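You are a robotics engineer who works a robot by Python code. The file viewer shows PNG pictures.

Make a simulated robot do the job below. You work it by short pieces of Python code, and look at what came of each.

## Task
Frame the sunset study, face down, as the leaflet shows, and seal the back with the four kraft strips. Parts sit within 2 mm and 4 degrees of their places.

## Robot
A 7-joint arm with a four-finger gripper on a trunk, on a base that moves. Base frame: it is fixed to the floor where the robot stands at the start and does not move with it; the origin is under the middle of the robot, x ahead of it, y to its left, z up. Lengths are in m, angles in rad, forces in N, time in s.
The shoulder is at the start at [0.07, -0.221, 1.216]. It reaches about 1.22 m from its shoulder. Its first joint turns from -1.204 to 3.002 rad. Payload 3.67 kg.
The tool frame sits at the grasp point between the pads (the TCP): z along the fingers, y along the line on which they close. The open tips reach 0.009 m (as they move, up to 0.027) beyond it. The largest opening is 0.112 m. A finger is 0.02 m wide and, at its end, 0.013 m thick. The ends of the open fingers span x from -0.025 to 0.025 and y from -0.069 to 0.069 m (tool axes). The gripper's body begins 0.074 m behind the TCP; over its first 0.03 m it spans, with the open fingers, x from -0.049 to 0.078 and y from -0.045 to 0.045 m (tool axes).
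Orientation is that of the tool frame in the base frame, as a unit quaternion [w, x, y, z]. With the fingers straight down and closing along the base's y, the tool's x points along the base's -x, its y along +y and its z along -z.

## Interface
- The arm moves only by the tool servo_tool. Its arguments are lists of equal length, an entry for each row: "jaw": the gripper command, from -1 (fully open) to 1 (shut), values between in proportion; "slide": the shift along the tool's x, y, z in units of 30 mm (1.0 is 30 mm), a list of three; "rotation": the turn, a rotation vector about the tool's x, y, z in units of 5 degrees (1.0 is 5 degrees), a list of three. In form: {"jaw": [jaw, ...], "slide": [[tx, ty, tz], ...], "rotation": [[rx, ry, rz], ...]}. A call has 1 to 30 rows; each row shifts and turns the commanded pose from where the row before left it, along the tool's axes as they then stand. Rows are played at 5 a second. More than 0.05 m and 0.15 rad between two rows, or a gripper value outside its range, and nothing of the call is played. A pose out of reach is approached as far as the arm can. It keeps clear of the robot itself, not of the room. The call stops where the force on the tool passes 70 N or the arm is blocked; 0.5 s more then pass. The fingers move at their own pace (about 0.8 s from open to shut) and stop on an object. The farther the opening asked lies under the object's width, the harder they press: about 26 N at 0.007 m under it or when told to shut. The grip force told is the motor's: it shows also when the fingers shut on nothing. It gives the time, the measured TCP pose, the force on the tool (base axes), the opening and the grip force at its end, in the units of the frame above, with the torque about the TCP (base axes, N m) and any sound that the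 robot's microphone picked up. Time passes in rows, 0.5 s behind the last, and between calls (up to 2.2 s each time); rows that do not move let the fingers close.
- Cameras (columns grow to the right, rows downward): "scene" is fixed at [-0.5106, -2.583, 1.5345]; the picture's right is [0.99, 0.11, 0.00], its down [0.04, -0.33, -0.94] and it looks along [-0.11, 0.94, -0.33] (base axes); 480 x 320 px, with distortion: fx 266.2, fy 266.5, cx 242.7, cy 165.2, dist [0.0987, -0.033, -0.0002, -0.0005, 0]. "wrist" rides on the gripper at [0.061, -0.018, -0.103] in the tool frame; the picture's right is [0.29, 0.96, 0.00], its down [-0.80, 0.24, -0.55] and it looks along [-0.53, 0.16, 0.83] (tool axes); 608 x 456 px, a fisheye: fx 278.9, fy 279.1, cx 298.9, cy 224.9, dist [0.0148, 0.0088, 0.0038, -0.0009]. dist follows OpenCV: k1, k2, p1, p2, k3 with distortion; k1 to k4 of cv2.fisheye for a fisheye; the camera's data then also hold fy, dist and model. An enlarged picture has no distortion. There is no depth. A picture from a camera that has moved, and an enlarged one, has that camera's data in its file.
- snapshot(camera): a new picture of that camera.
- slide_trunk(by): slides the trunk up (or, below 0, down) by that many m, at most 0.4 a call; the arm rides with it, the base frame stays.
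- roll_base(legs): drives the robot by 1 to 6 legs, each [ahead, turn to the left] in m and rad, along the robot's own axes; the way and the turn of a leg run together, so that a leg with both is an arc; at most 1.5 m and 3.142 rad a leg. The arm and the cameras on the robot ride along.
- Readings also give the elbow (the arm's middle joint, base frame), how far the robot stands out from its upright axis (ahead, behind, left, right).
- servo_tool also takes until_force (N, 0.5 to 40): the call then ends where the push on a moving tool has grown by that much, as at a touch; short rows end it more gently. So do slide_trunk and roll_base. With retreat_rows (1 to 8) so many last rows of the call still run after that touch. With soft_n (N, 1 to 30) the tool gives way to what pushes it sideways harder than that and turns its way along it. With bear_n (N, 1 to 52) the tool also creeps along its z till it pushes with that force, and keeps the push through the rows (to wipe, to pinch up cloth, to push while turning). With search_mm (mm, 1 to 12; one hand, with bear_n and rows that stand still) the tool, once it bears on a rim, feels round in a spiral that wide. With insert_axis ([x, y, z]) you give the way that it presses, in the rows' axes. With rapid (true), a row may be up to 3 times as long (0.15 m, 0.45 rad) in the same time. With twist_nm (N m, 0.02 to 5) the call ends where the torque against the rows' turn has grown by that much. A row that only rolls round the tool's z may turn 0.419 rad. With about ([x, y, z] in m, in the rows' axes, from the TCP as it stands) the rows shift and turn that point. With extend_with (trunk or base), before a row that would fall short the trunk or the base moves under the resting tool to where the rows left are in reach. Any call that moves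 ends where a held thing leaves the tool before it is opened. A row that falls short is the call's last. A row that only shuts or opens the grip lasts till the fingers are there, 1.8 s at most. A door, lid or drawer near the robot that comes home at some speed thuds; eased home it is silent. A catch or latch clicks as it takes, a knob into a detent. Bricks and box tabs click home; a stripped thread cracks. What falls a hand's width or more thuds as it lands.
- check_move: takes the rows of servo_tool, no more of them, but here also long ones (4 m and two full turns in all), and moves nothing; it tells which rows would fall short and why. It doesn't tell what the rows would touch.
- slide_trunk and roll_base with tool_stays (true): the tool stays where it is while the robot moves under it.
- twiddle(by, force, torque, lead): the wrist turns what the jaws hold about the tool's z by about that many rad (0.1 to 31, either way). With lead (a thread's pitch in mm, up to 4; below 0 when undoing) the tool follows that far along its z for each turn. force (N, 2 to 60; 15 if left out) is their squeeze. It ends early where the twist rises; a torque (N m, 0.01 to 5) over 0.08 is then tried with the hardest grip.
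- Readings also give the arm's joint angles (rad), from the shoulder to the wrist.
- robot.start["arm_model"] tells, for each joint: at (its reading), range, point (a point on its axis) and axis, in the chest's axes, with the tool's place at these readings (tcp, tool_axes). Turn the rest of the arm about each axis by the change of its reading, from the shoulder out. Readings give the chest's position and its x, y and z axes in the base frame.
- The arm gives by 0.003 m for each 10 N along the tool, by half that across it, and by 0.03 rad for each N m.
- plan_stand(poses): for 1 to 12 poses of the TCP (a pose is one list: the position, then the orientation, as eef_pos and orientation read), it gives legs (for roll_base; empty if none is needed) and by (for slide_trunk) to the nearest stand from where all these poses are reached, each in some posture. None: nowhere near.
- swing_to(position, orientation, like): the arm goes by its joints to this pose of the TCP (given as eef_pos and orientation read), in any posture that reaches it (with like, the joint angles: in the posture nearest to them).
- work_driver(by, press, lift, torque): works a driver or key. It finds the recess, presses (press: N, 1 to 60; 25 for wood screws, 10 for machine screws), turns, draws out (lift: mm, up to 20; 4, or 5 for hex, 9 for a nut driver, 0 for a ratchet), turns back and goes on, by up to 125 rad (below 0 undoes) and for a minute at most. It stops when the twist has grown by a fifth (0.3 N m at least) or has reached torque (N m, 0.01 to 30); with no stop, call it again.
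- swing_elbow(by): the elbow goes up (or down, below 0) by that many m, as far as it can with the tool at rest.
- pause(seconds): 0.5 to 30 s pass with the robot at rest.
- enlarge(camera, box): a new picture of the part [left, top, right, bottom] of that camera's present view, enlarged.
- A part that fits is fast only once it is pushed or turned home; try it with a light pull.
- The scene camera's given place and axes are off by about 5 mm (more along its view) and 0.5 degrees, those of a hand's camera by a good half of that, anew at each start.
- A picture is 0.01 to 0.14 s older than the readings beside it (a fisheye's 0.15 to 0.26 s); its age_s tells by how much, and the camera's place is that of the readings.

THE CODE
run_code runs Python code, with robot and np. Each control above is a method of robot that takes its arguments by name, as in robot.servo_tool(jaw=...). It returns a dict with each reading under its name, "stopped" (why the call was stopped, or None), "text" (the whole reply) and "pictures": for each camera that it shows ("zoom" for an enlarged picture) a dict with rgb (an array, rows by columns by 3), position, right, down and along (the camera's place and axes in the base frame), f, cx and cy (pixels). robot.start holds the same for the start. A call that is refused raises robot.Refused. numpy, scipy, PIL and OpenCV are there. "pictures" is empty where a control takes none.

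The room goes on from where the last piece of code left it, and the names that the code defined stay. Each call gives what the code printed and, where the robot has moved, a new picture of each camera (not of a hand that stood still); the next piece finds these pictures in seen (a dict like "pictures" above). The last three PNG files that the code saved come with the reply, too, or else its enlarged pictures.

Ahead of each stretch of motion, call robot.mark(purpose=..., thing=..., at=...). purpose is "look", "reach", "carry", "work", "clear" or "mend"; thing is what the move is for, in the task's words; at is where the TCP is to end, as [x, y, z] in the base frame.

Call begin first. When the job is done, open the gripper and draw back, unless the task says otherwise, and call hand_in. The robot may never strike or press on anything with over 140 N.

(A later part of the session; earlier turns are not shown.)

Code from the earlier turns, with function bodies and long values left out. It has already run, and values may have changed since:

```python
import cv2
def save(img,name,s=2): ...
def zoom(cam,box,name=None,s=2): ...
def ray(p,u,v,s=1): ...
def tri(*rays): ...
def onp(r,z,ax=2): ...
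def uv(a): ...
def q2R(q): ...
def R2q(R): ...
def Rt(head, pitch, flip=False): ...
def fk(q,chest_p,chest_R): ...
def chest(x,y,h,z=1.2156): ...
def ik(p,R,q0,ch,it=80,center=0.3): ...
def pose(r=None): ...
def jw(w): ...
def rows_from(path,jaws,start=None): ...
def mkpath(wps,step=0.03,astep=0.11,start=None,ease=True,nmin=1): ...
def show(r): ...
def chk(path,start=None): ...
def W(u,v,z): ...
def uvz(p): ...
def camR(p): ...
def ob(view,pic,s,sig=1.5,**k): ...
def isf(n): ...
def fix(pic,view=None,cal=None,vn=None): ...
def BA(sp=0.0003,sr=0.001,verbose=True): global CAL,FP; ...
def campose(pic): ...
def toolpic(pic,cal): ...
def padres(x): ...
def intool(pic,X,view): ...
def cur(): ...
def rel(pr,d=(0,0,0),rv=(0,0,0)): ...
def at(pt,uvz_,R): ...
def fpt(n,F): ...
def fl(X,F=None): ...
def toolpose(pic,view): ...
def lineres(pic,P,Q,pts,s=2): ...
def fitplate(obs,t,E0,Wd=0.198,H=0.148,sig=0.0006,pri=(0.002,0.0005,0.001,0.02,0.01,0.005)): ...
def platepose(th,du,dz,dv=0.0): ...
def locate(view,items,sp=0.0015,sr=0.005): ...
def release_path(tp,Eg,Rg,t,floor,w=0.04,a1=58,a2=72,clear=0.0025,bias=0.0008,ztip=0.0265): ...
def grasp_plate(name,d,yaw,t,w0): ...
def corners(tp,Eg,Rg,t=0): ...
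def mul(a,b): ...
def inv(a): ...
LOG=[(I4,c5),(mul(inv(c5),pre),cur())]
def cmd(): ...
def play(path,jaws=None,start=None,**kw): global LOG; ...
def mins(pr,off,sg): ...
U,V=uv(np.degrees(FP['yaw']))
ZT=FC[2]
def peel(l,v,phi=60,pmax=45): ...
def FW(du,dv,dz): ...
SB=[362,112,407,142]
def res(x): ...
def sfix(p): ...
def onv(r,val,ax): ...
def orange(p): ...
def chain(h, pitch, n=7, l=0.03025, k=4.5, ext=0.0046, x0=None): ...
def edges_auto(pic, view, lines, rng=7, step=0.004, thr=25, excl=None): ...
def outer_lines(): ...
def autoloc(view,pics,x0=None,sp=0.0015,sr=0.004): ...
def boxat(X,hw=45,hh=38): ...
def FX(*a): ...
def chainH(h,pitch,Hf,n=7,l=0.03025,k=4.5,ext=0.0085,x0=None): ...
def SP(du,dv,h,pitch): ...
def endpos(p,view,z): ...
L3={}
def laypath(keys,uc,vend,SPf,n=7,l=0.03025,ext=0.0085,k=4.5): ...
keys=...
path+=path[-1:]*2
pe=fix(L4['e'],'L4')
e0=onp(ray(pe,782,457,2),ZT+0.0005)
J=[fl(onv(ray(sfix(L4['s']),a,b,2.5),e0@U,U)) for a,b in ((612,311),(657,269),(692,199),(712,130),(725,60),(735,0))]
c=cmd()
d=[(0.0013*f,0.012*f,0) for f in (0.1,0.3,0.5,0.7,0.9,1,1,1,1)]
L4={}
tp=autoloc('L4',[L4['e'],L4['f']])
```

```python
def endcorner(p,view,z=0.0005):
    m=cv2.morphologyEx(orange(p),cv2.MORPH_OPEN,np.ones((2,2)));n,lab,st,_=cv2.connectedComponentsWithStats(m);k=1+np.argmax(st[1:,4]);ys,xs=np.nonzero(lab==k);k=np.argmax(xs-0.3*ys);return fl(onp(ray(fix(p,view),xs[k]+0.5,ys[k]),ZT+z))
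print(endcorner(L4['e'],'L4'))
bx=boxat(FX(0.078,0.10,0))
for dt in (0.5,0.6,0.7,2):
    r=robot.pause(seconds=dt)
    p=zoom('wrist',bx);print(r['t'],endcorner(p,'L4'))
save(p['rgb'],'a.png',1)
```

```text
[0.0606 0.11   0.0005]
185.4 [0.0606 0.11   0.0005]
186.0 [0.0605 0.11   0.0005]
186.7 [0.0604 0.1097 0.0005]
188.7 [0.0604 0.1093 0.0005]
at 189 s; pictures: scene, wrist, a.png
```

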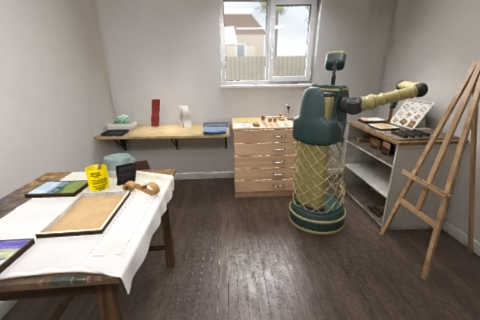

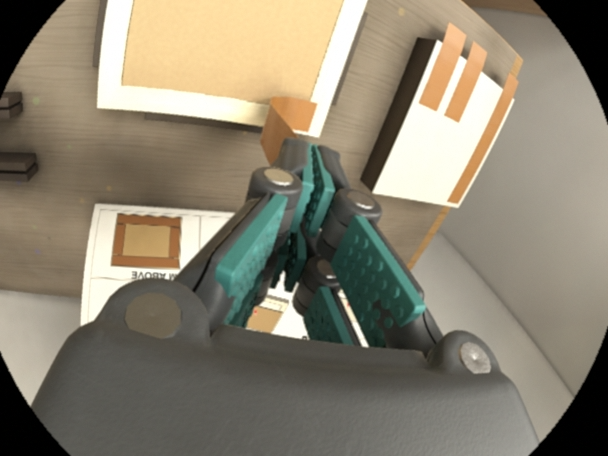

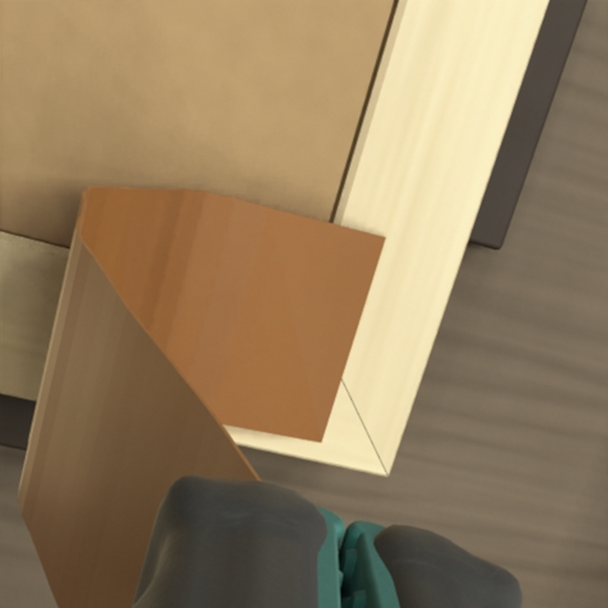

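```python
LK=dict(n=6,l=0.03533,k=2.15)
keys=[(0.174,71,-0.35),(0.167,68,-0.35),(0.159,65,-0.35),(0.151,62,-0.35),(0.144,60,-0.35),(0.14,59,-0.35)]
path=laypath(keys,0.079,0.1093,SP,**LK);path+=path[-1:]*3
r=play(path,1,start=tp)
L4={};L4['e']=zoom('wrist',boxat(FX(0.078,0.09,0)),'a.png',1.5);L4['f']=zoom('wrist',[110,0,400,200])
tp=autoloc('L4',[L4['e'],L4['f']]);print(endcorner(L4['e'],'L4'));zoom('scene',SB,'c.png',2)
for Hf in (-0.35,0,0.5,1,1.5,2.5):
    a,sp,N=chainH(0.14,59,Hf,**LK);print('   H %.2f span %.4f H/N %.2f last %.0f'%(Hf,sp,Hf/N,np.degrees(a[-1])))
```

```text
h 0.1740 pitch 71 span 0.0794 last 7
  h 0.1670 pitch 68 span 0.0852 last 1
  h 0.1590 pitch 65 span 0.0968 last 0
  h 0.1510 pitch 62 span 0.1078 last 0
  h 0.1440 pitch 60 span 0.1160 last 0
  h 0.1400 pitch 59 span 0.1203 last -0
t 190.7 pos [0.7666 0.4323 1.0958] uvz [0.8259 0.304  1.0958] pitch 58.78 xhead -260.86 xz 0.31 F [0.1, -0.7, 0.3] T [-0.01, 0.02, -0.01] open 0.0004 grip 20.7 stopped None
    mean force: [-0.26, -0.31, 0.02] | joint angles: [1.789, 0.967, 1.403, 1.689, 1.829, 1.038, -1.822] | joints allow a turn about the tool's z of: [5.411, -1.222]
    meas [ 0.0784 -0.0271  0.1618] meas-target [-0.0006 -0.0025 -0.0009] [ 0.005   0.0041 -0.0015]
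autoloc [('o_fl__o_fh', 8, 8, 0.06), ('o_nh__o_fh', 19, 19, -0.15), ('o_nl__o_nh', 14, 14, -0.03), ('o_fl__o_fh', 48, 45, -0.02), ('o_nl__o_fl', 9, 9, 0.01), ('o_nh__o_fh', 49, 49, 0.07)]
 true-meas [ 0.      0.0024 -0.0002] [ 0.0022 -0.0009 -0.0001] tip [ 0.0784 -0.0109  0.139 ] x axis [-1.      0.0016  0.0033]
[0.0593 0.1089 0.0005]
   H -0.35 span 0.1203 H/N -0.14 last 0
   H 0.00 span 0.1286 H/N 0.00 last -0
   H 0.50 span 0.1365 H/N 0.29 last 0
   H 1.00 span 0.1417 H/N 0.80 last 0
   H 1.50 span 0.1489 H/N 1.52 last 5
   H 2.50 span 0.1573 H/N 6.55 last 13
at 191 s; pictures: scene, wrist, a.png, c.png
```

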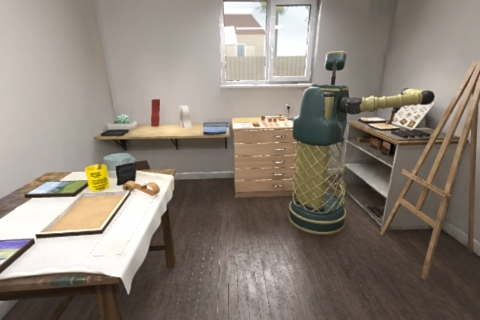

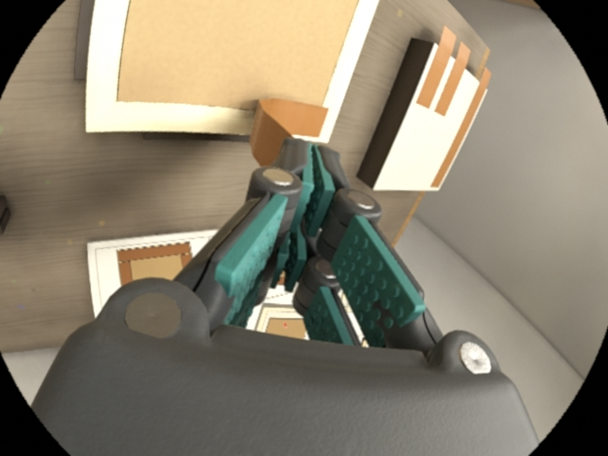

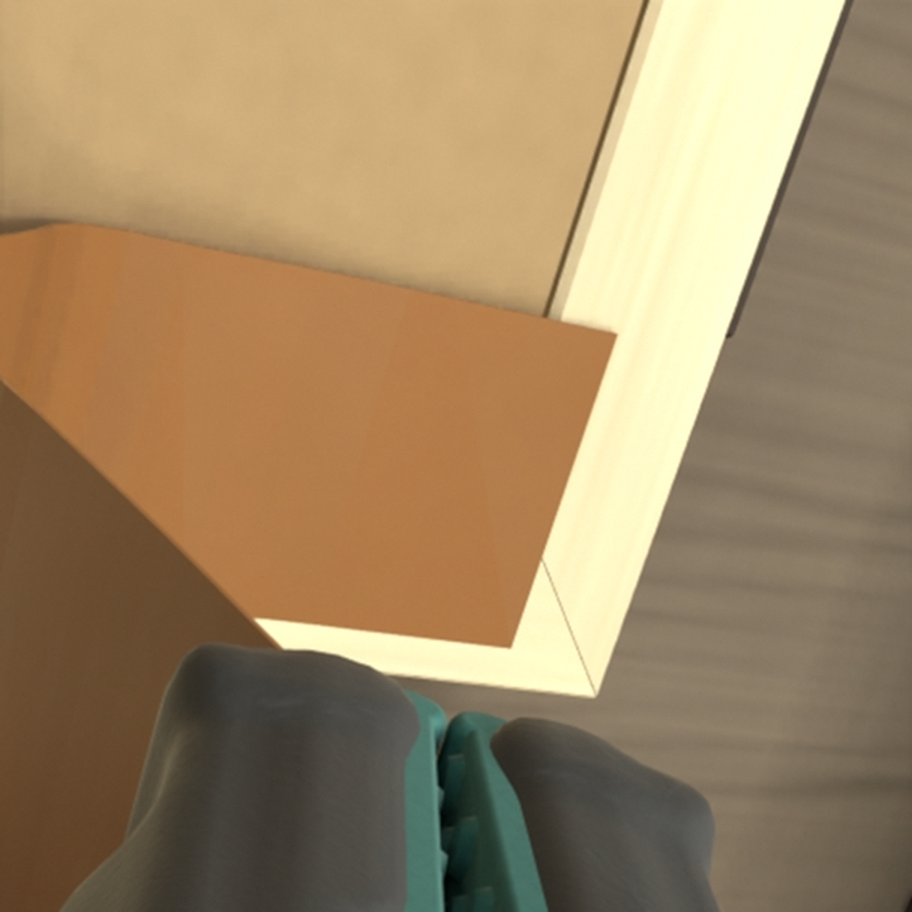

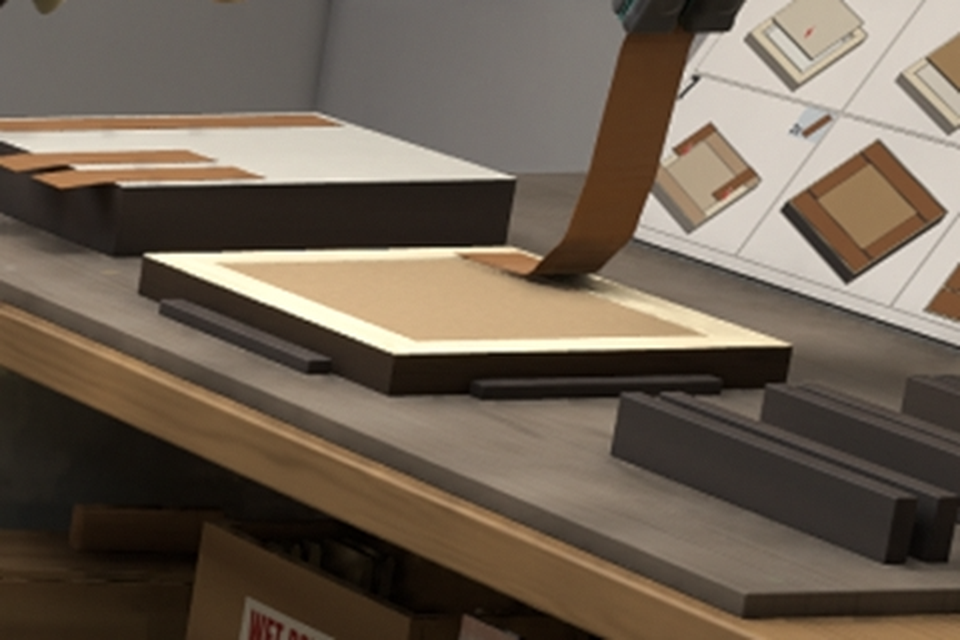

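```python
c=cmd()
d=[(0.0007*f,-0.024*f,0) for f in (0.15,0.4,0.65,0.85,1,1,1)]
r=play([(c[0]+W(*x),c[1]) for x in d],1,start=c)
L4={};L4['e']=zoom('wrist',boxat(FX(0.078,0.09,0)),'a.png',1.5);L4['f']=zoom('wrist',[110,0,400,200])
tp=autoloc('L4',[L4['e'],L4['f']]);print(endcorner(L4['e'],'L4'));zoom('scene',SB,'c.png',2);
```

```text
t 192.1 pos [0.7722 0.4096 1.0955] uvz [0.8278 0.2807 1.0955] pitch 58.78 xhead -260.86 xz 0.31 F [-0.1, -0.6, -0.1] T [-0.01, 0.02, 0.0] open 0.0004 grip 20.6 stopped None
    mean force: [-0.04, 0.12, -0.03] | joint angles: [1.796, 1.011, 1.401, 1.717, 1.834, 1.047, -1.84] | joints allow a turn about the tool's z of: [5.411, -1.047]
    meas [ 0.0792 -0.0509  0.1625] meas-target [-0.0006 -0.0013 -0.0007] [-0.0004  0.0018 -0.0009]
autoloc [('o_fl__o_fh', 16, 16, 0.03), ('o_nh__o_fh', 19, 19, -0.08), ('o_nl__o_nh', 18, 18, 0.01), ('o_fl__o_fh', 51, 50, -0.0), ('o_nl__o_fl', 30, 30, 0.04), ('o_nh__o_fh', 47, 47, 0.01)]
 true-meas [ 0.0002  0.0012 -0.0003] [ 0.0018 -0.0024 -0.0024] tip [ 0.0794 -0.0359  0.1396] x axis [-1.      0.0016  0.0035]
[0.0603 0.102  0.0005]
at 192 s; pictures: scene, wrist, a.png, c.png
```

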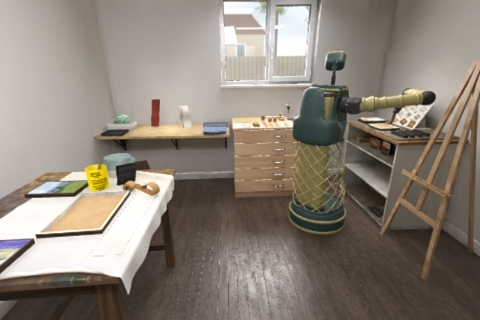

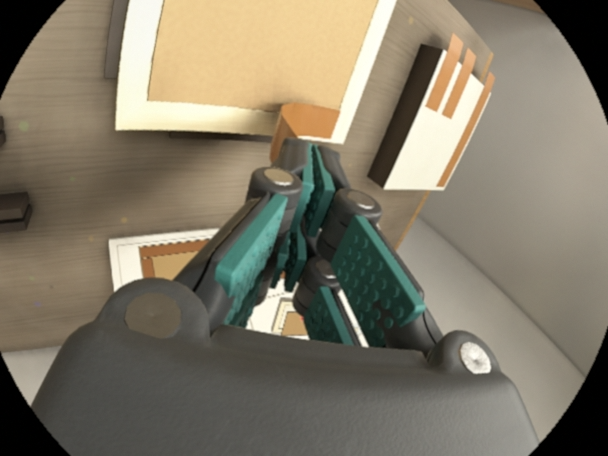

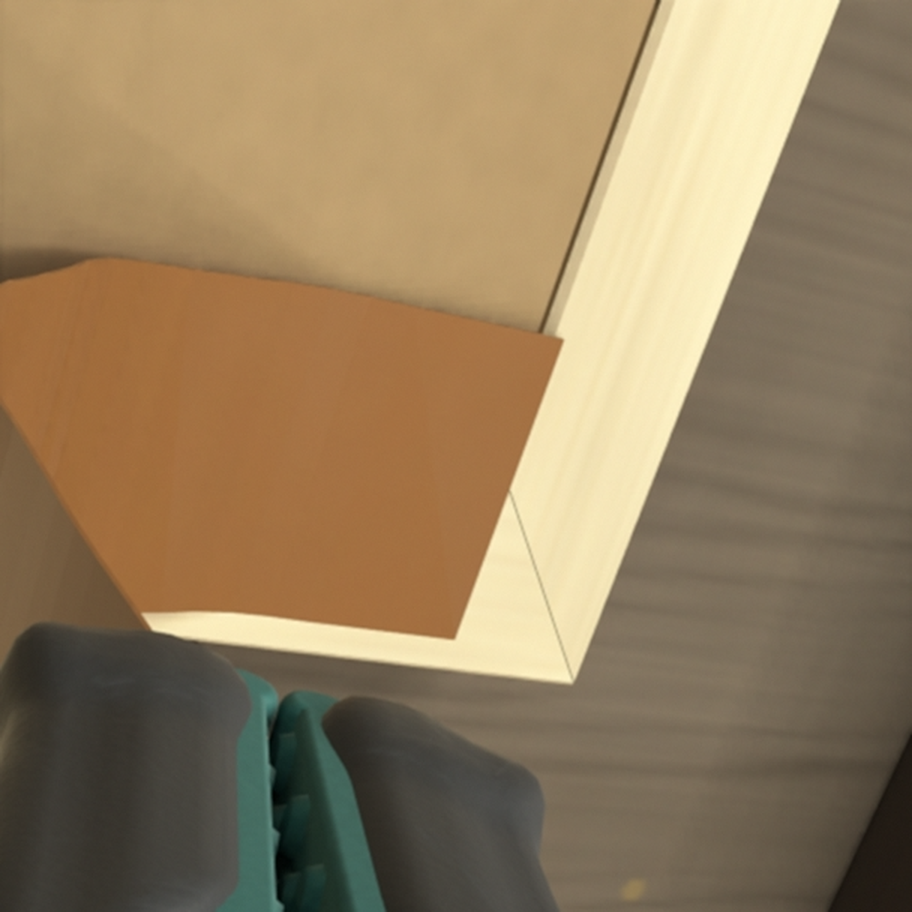

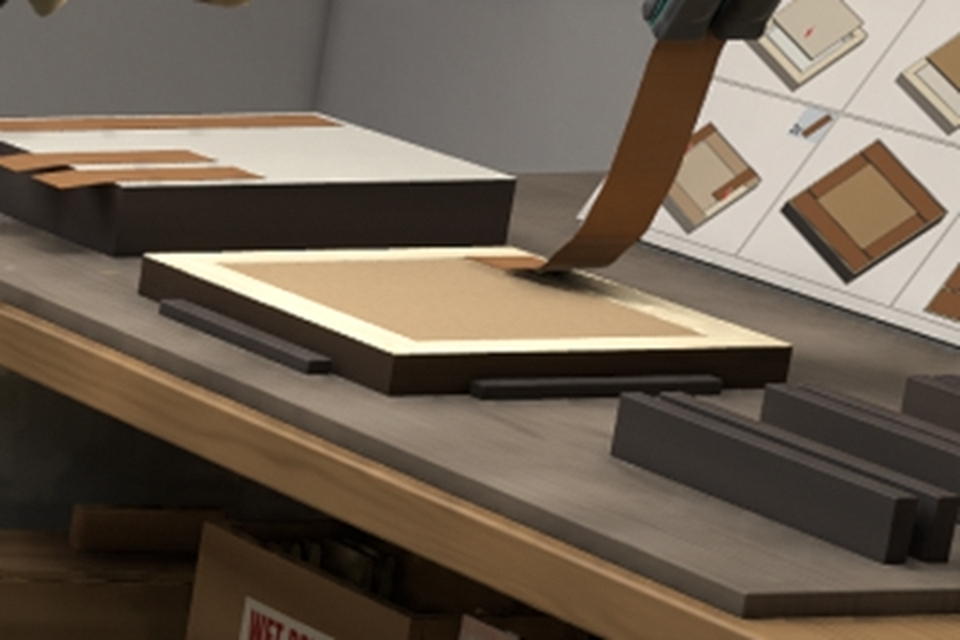

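```python
for h,pit in ((0.08,48),(0.06,45),(0.04,42),(0.025,42),(0.015,42)):
    print(h,[(Hf,round(float(chainH(h,pit,Hf,x0=np.array([1,.5,0,0,0,0.]),**LK)[1]),4),round(float(Hf/chainH(h,pit,Hf,x0=np.array([1,.5,0,0,0,0.]),**LK)[2]),2)) for Hf in (-3,-2,-1,0,2)])
keys=[(0.133,58,0.0),(0.124,56,-0.4),(0.112,54,-0.6),(0.099,52,-0.8),(0.086,49,-1.0),(0.073,47,-1.2),(0.06,45,-1.4),(0.048,43,-1.7),(0.037,42,-2),(0.028,42,-2),(0.021,42,-2),(0.017,42,-2),(0.015,42,-2),(0.0145,42,-2)]
path=laypath(keys,0.079,0.102,SP,**LK)
push=[0,0,0,0,0,0,0.001,0.003,0.006,0.009,0.0125,0.0155,0.018,0.019]
path=[(p+V*a,R) for (p,R),a in zip(path,push)];path+=path[-1:]*2
r=play(path,1,start=tp)
L5={};L5['e']=zoom('wrist',boxat(FX(0.07,0.09,0)),'a.png',2);L5['f']=zoom('wrist',[170,0,470,220],'b.png',2)
tp=autoloc('L5',[L5['e'],L5['f']]);zoom('scene',SB,'c.png',2.5);
```

```text
0.08 [(-3, -0.1736, -1.27), (-2, 0.1656, -0.36), (-1, 0.178, -0.22), (0, 0.1824, 0.0), (2, 0.191, 0.84)]
0.06 [(-3, 0.1865, -0.44), (-2, 0.1897, -0.36), (-1, 0.1939, -0.21), (0, 0.1976, 0.0), (2, 0.2011, 0.67)]
0.04 [(-3, 0.2042, -0.48), (-2, 0.2064, -0.35), (-1, 0.2075, -0.2), (0, 0.2081, 0.0), (2, 0.21, 0.53)]
0.025 [(-3, 0.2126, -0.47), (-2, 0.2126, -0.35), (-1, 0.2136, -0.18), (0, 0.2142, 0.0), (2, 0.2148, 0.43)]
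0.015 [(-3, 0.217, -0.44), (-2, 0.217, -0.31), (-1, 0.217, -0.16), (0, 0.217, 0.0), (2, 0.217, 0.37)]
  h 0.1330 pitch 58 span 0.1352 last 0
  h 0.1240 pitch 56 span 0.1366 last 0
  h 0.1120 pitch 54 span 0.1481 last -0
  h 0.0990 pitch 52 span 0.1573 last 0
  h 0.0860 pitch 49 span 0.1715 last -0
  h 0.0730 pitch 47 span 0.1830 last 0
  h 0.0600 pitch 45 span 0.1913 last 0
  h 0.0480 pitch 43 span 0.2016 last 0
  h 0.0370 pitch 42 span 0.2080 last -0
  h 0.0280 pitch 42 span 0.2117 last -0
  h 0.0210 pitch 42 span 0.2148 last 0
  h 0.0170 pitch 42 span 0.2164 last 0
  h 0.0150 pitch 42 span 0.2170 last -0
  h 0.0145 pitch 42 span 0.2172 last 0
t 195.8 pos [0.7861 0.3285 0.9692] uvz [0.8286 0.1984 0.9692] pitch 42.78 xhead -260.34 xz 0.04 F [-1.9, -31.8, 8.2] T [-0.55, -0.04, 0.23] open 0.0007 grip 20.8 stopped None
    mean force: [-4.76, -30.39, 7.27] | joint angles: [1.59, 1.203, 1.374, 1.848, 1.857, 0.644, -2.049] | joints allow a turn about the tool's z of: [5.76, -0.873]
    meas [ 0.0828 -0.1331  0.0376] meas-target [ 0.0038 -0.0172  0.0054] [-0.0169  0.0011  0.0036]
autoloc [('o_fl__o_fh', 30, 30, -0.04), ('o_nh__o_fh', 24, 24, 0.0), ('o_nl__o_nh', 26, 26, 0.07), ('o_fl__o_fh', 38, 37, -0.02), ('o_nl__o_fl', 26, 26, -0.02), ('o_nh__o_fh', 49, 49, -0.06)]
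 true-meas [-0.0033 -0.0022 -0.0017] [-0.      0.0004 -0.0042] tip [ 0.0795 -0.1159  0.0178] x axis [-1.      0.0006  0.0015]
at 196 s; pictures: scene, wrist, a.png, b.png, c.png
```

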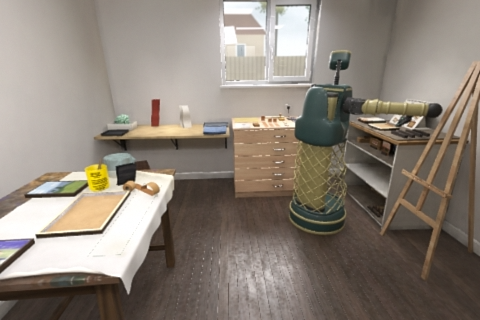

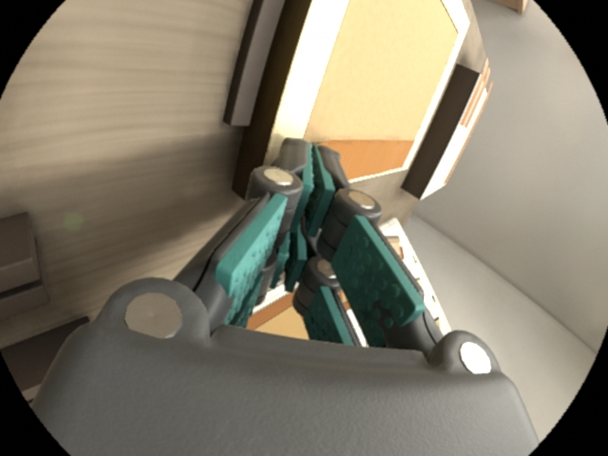

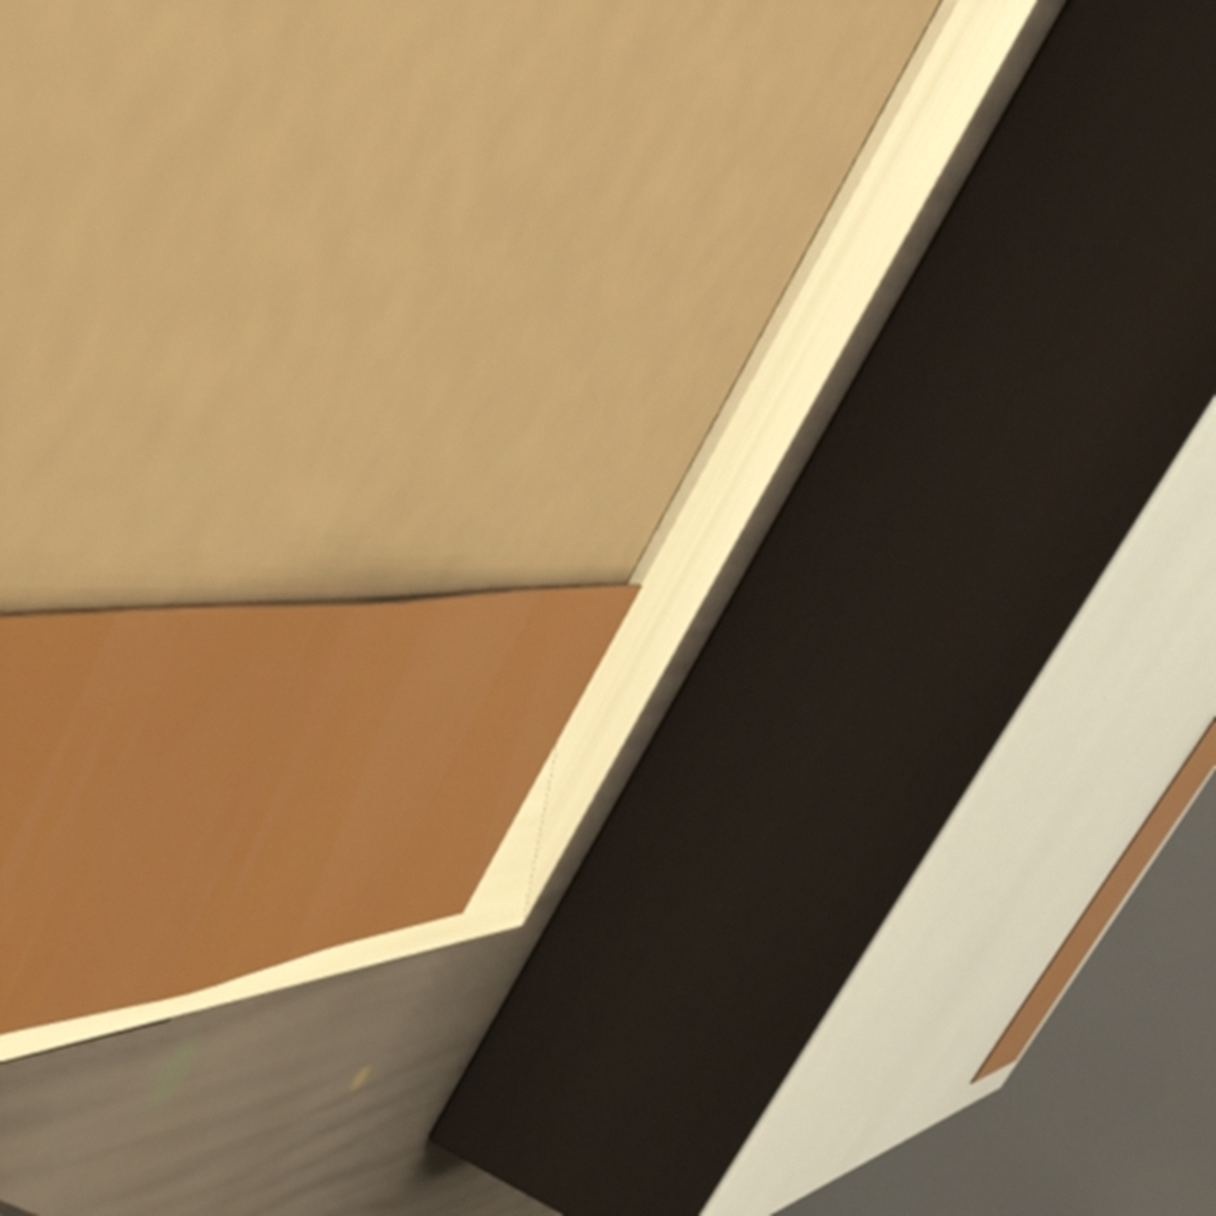

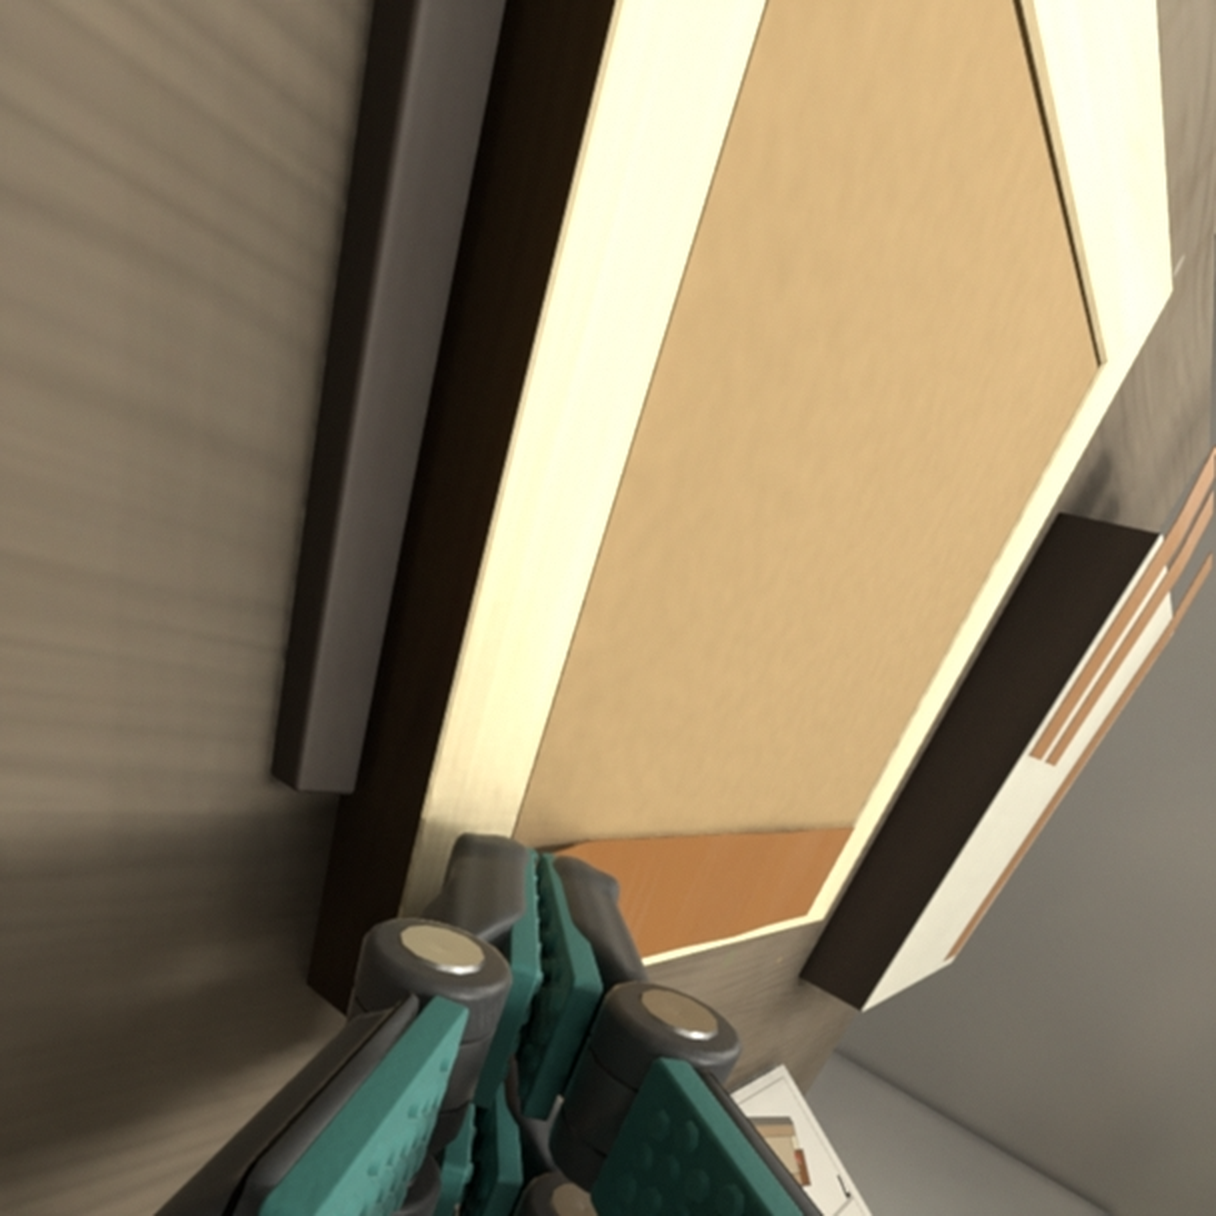

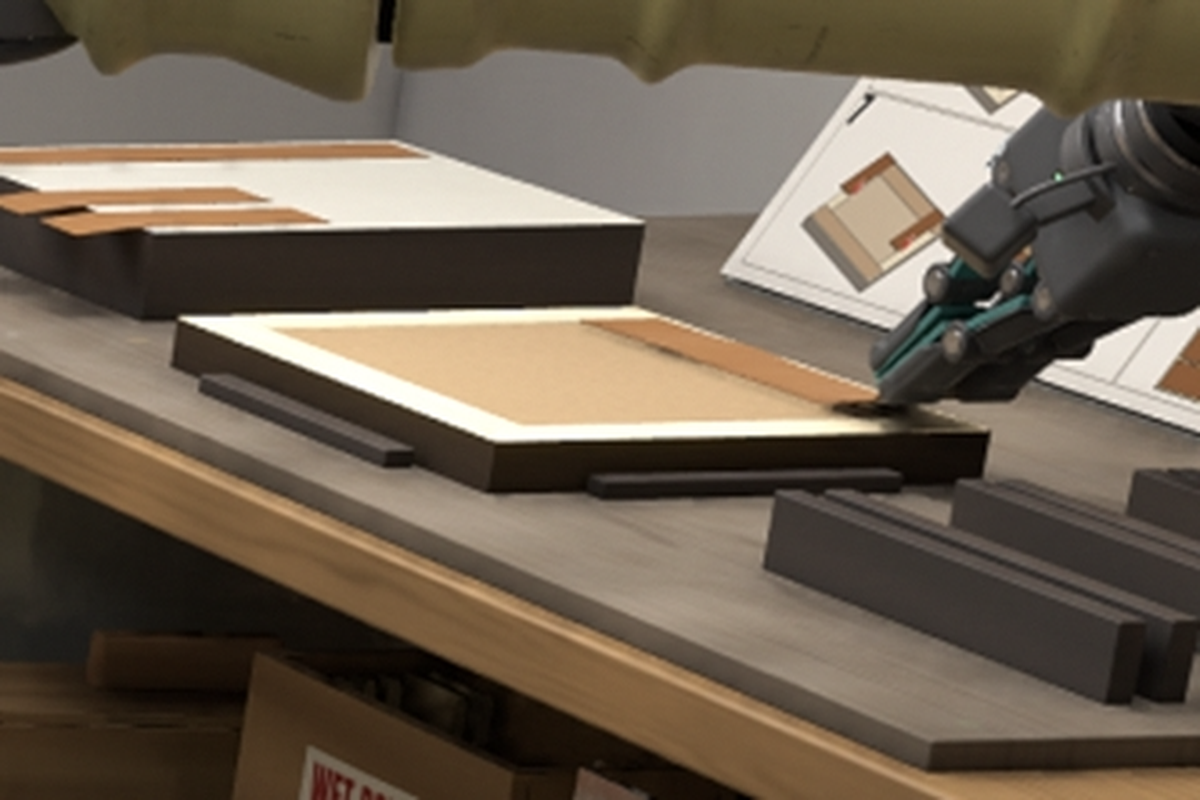

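```python
robot.mark(purpose='mend',thing='long kraft strip',at=[float(a) for a in SP(0.079,-0.115,0.018,42)[0]])
c=mul(LOG[-2][1],mul(inv(LOG[-2][0]),LOG[-1][0]))
LOGsave=list(LOG);LOG=LOG[:-1]+[(LOG[-1][0],c)]
d=[(0,-0.0175*f,0.003*f) for f in (0.3,0.6,0.85,1,1,1,1)]
r=play([(c[0]+W(*x),c[1]) for x in d],1,start=c)
L5={};L5['e']=zoom('wrist',boxat(FX(0.07,0.08,0),25,22),'a.png',2);L5['f']=zoom('wrist',[170,0,470,220]);L5['g']=zoom('wrist',[290,110,420,200],'b.png',2)
tp=autoloc('L5',[L5['g'],L5['f']]);zoom('scene',[378,116,404,133],'c.png',2.5);
```

```text
t 197.7 pos [0.7857 0.3253 0.9686] uvz [0.8276 0.1953 0.9686] pitch 42.17 xhead -260.45 xz 0.03 F [0.2, 0.4, -0.2] T [0.01, -0.07, -0.11] open 0.0004 grip 20.5 stopped None
    mean force: [3.14, -2.41, 1.32] | joint angles: [1.552, 1.246, 1.398, 1.834, 1.948, 0.628, -2.162] | joints allow a turn about the tool's z of: [5.76, -0.873]
    meas [ 0.0787 -0.1331  0.036 ] meas-target [0.0001 0.0017 0.0004] [-0.0001 -0.0024 -0.0007]
autoloc [('o_fl__o_fh', 38, 38, 0.1), ('o_nh__o_fh', 11, 11, -0.1), ('o_nl__o_nh', 27, 27, 0.1), ('o_fl__o_fh', 38, 38, -0.2), ('o_nl__o_fl', 25, 24, 0.05), ('o_nh__o_fh', 49, 49, -0.04)]
 true-meas [ 0.0009 -0.0036 -0.0014] [-0.0014 -0.0006  0.0016] tip [ 0.0796 -0.1171  0.0169] x axis [-1.     -0.0034 -0.0006]
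at 198 s; pictures: scene, wrist, a.png, b.png, c.png
```

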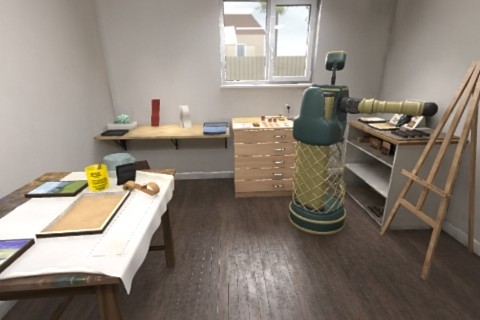

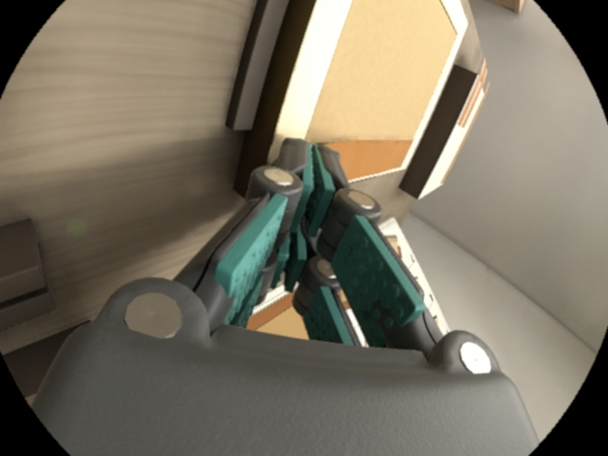

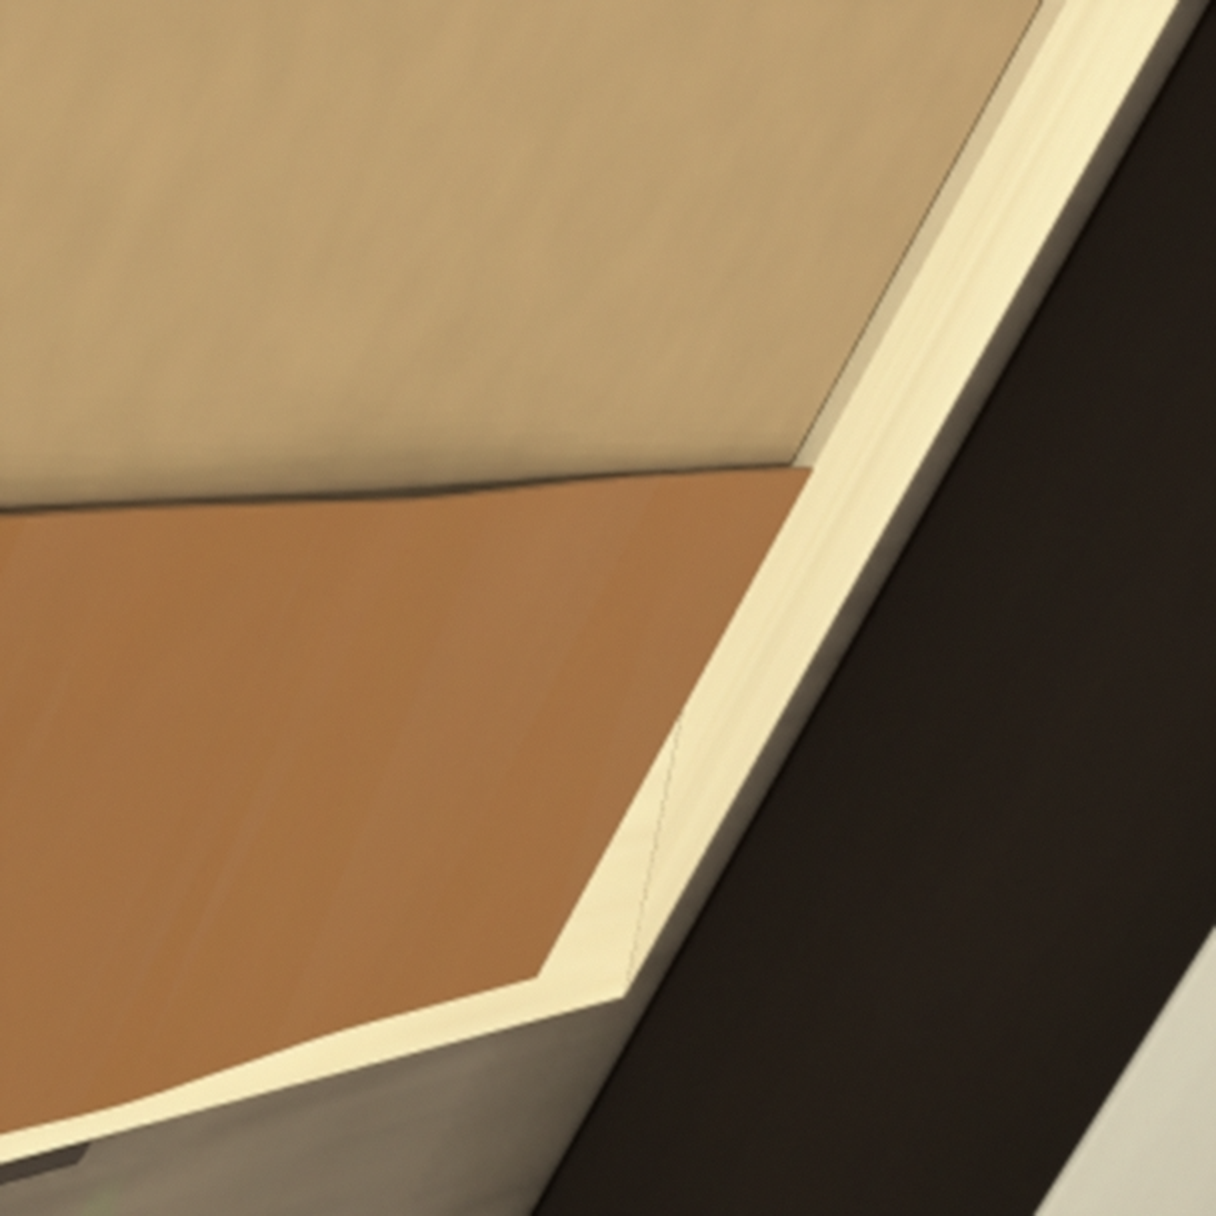

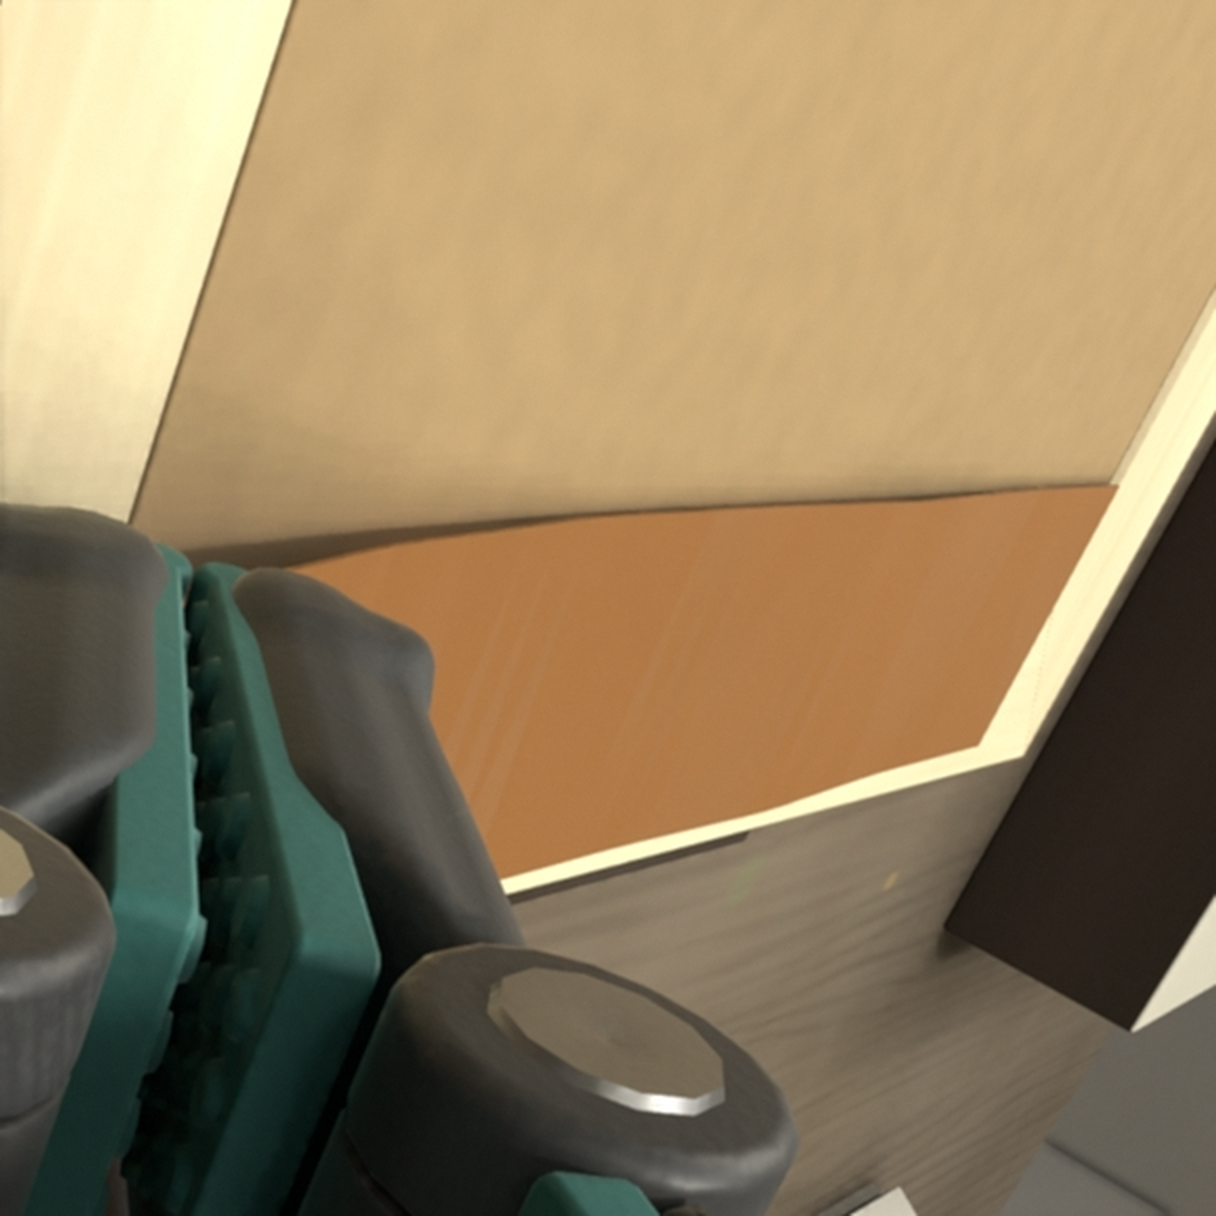

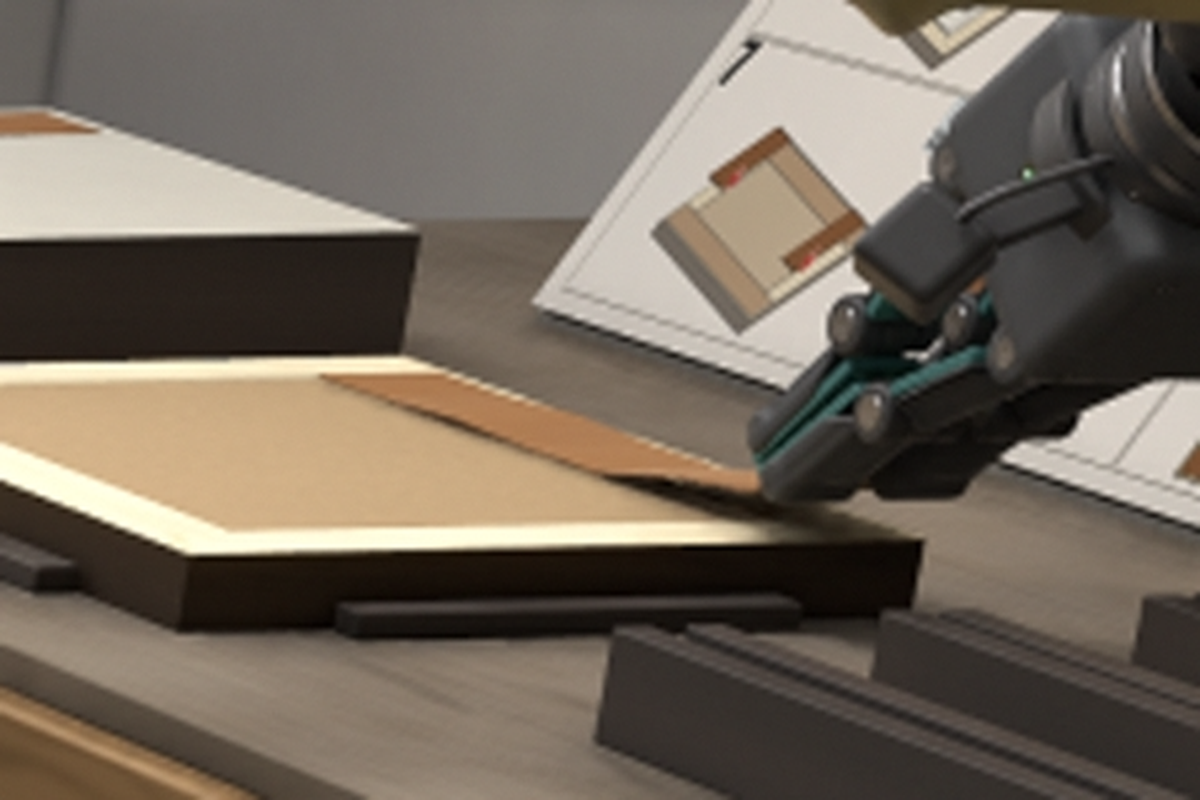

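```python
keys=[(0.022,42,0),(0.03,43,0),(0.04,44,0),(0.052,46,0),(0.066,48,0),(0.08,50,0),(0.095,53,0),(0.11,56,0),(0.125,59,-0.1),(0.14,62,-0.2)]
def laypath(keys,uc,vend,SPf,n=6,l=0.03533,ext=0.0085,k=2.15,verbose=False):
    order=sorted(range(len(keys)),key=lambda i:-keys[i][0]);out=[None]*len(keys);a=None
    for i in order:
        h,pit,Hf=keys[i];a,sp,N=chainH(h,pit,Hf,n=n,l=l,ext=ext,k=k,x0=a);out[i]=SPf(uc,vend-sp,h,pit)
        if verbose:print('  h %.4f pitch %.0f span %.4f H/N %.2f'%(h,pit,sp,Hf/N),np.degrees(a).round(0))
    return out
path=laypath(keys,0.0793,0.102,SP,verbose=True)
r=play(path,1,start=tp,until_force=10)
zoom('scene',SB,'c.png',2);zoom('wrist',[170,0,470,220],'b.png',1.5);
```

```text
h 0.1400 pitch 62 span 0.1233 H/N -0.08 [81. 82. 70. 42.  9.  0.]
  h 0.1250 pitch 59 span 0.1391 H/N -0.04 [77. 76. 60. 30.  1.  0.]
  h 0.1100 pitch 56 span 0.1574 H/N 0.00 [72. 67. 47. 18.  0.  0.]
  h 0.0950 pitch 53 span 0.1709 H/N 0.00 [68. 60. 36.  7.  0.  0.]
  h 0.0800 pitch 50 span 0.1821 H/N 0.00 [62. 51. 25.  0.  0.  0.]
  h 0.0660 pitch 48 span 0.1935 H/N 0.00 [55. 40. 13.  0.  0. -0.]
  h 0.0520 pitch 46 span 0.2016 H/N 0.00 [48. 29.  4.  0.  0.  0.]
  h 0.0400 pitch 44 span 0.2079 H/N 0.00 [40. 19.  0.  0.  0.  0.]
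  h 0.0300 pitch 43 span 0.2125 H/N 0.00 [32.  9.  0.  0.  0.  0.]
  h 0.0220 pitch 42 span 0.2150 H/N 0.00 [25.  2.  0.  0.  0. -0.]
t 204.8 pos [0.7691 0.4258 1.098 ] uvz [0.8273 0.2972 1.098 ] pitch 61.79 xhead -260.90 xz -0.04 F [0.9, -0.3, -0.2] T [0.0, -0.05, 0.02] open 0.0004 grip 20.5 stopped None
    joint angles: [1.803, 0.958, 1.4, 1.682, 1.819, 1.096, -1.813] | joints allow a turn about the tool's z of: [5.411, -1.222]
    meas [ 0.0801 -0.0323  0.1655] meas-target [0.0008 0.0014 0.0021] [ 0.0055  0.0013 -0.0006]
at 205 s; pictures: scene, wrist, c.png, b.png
```

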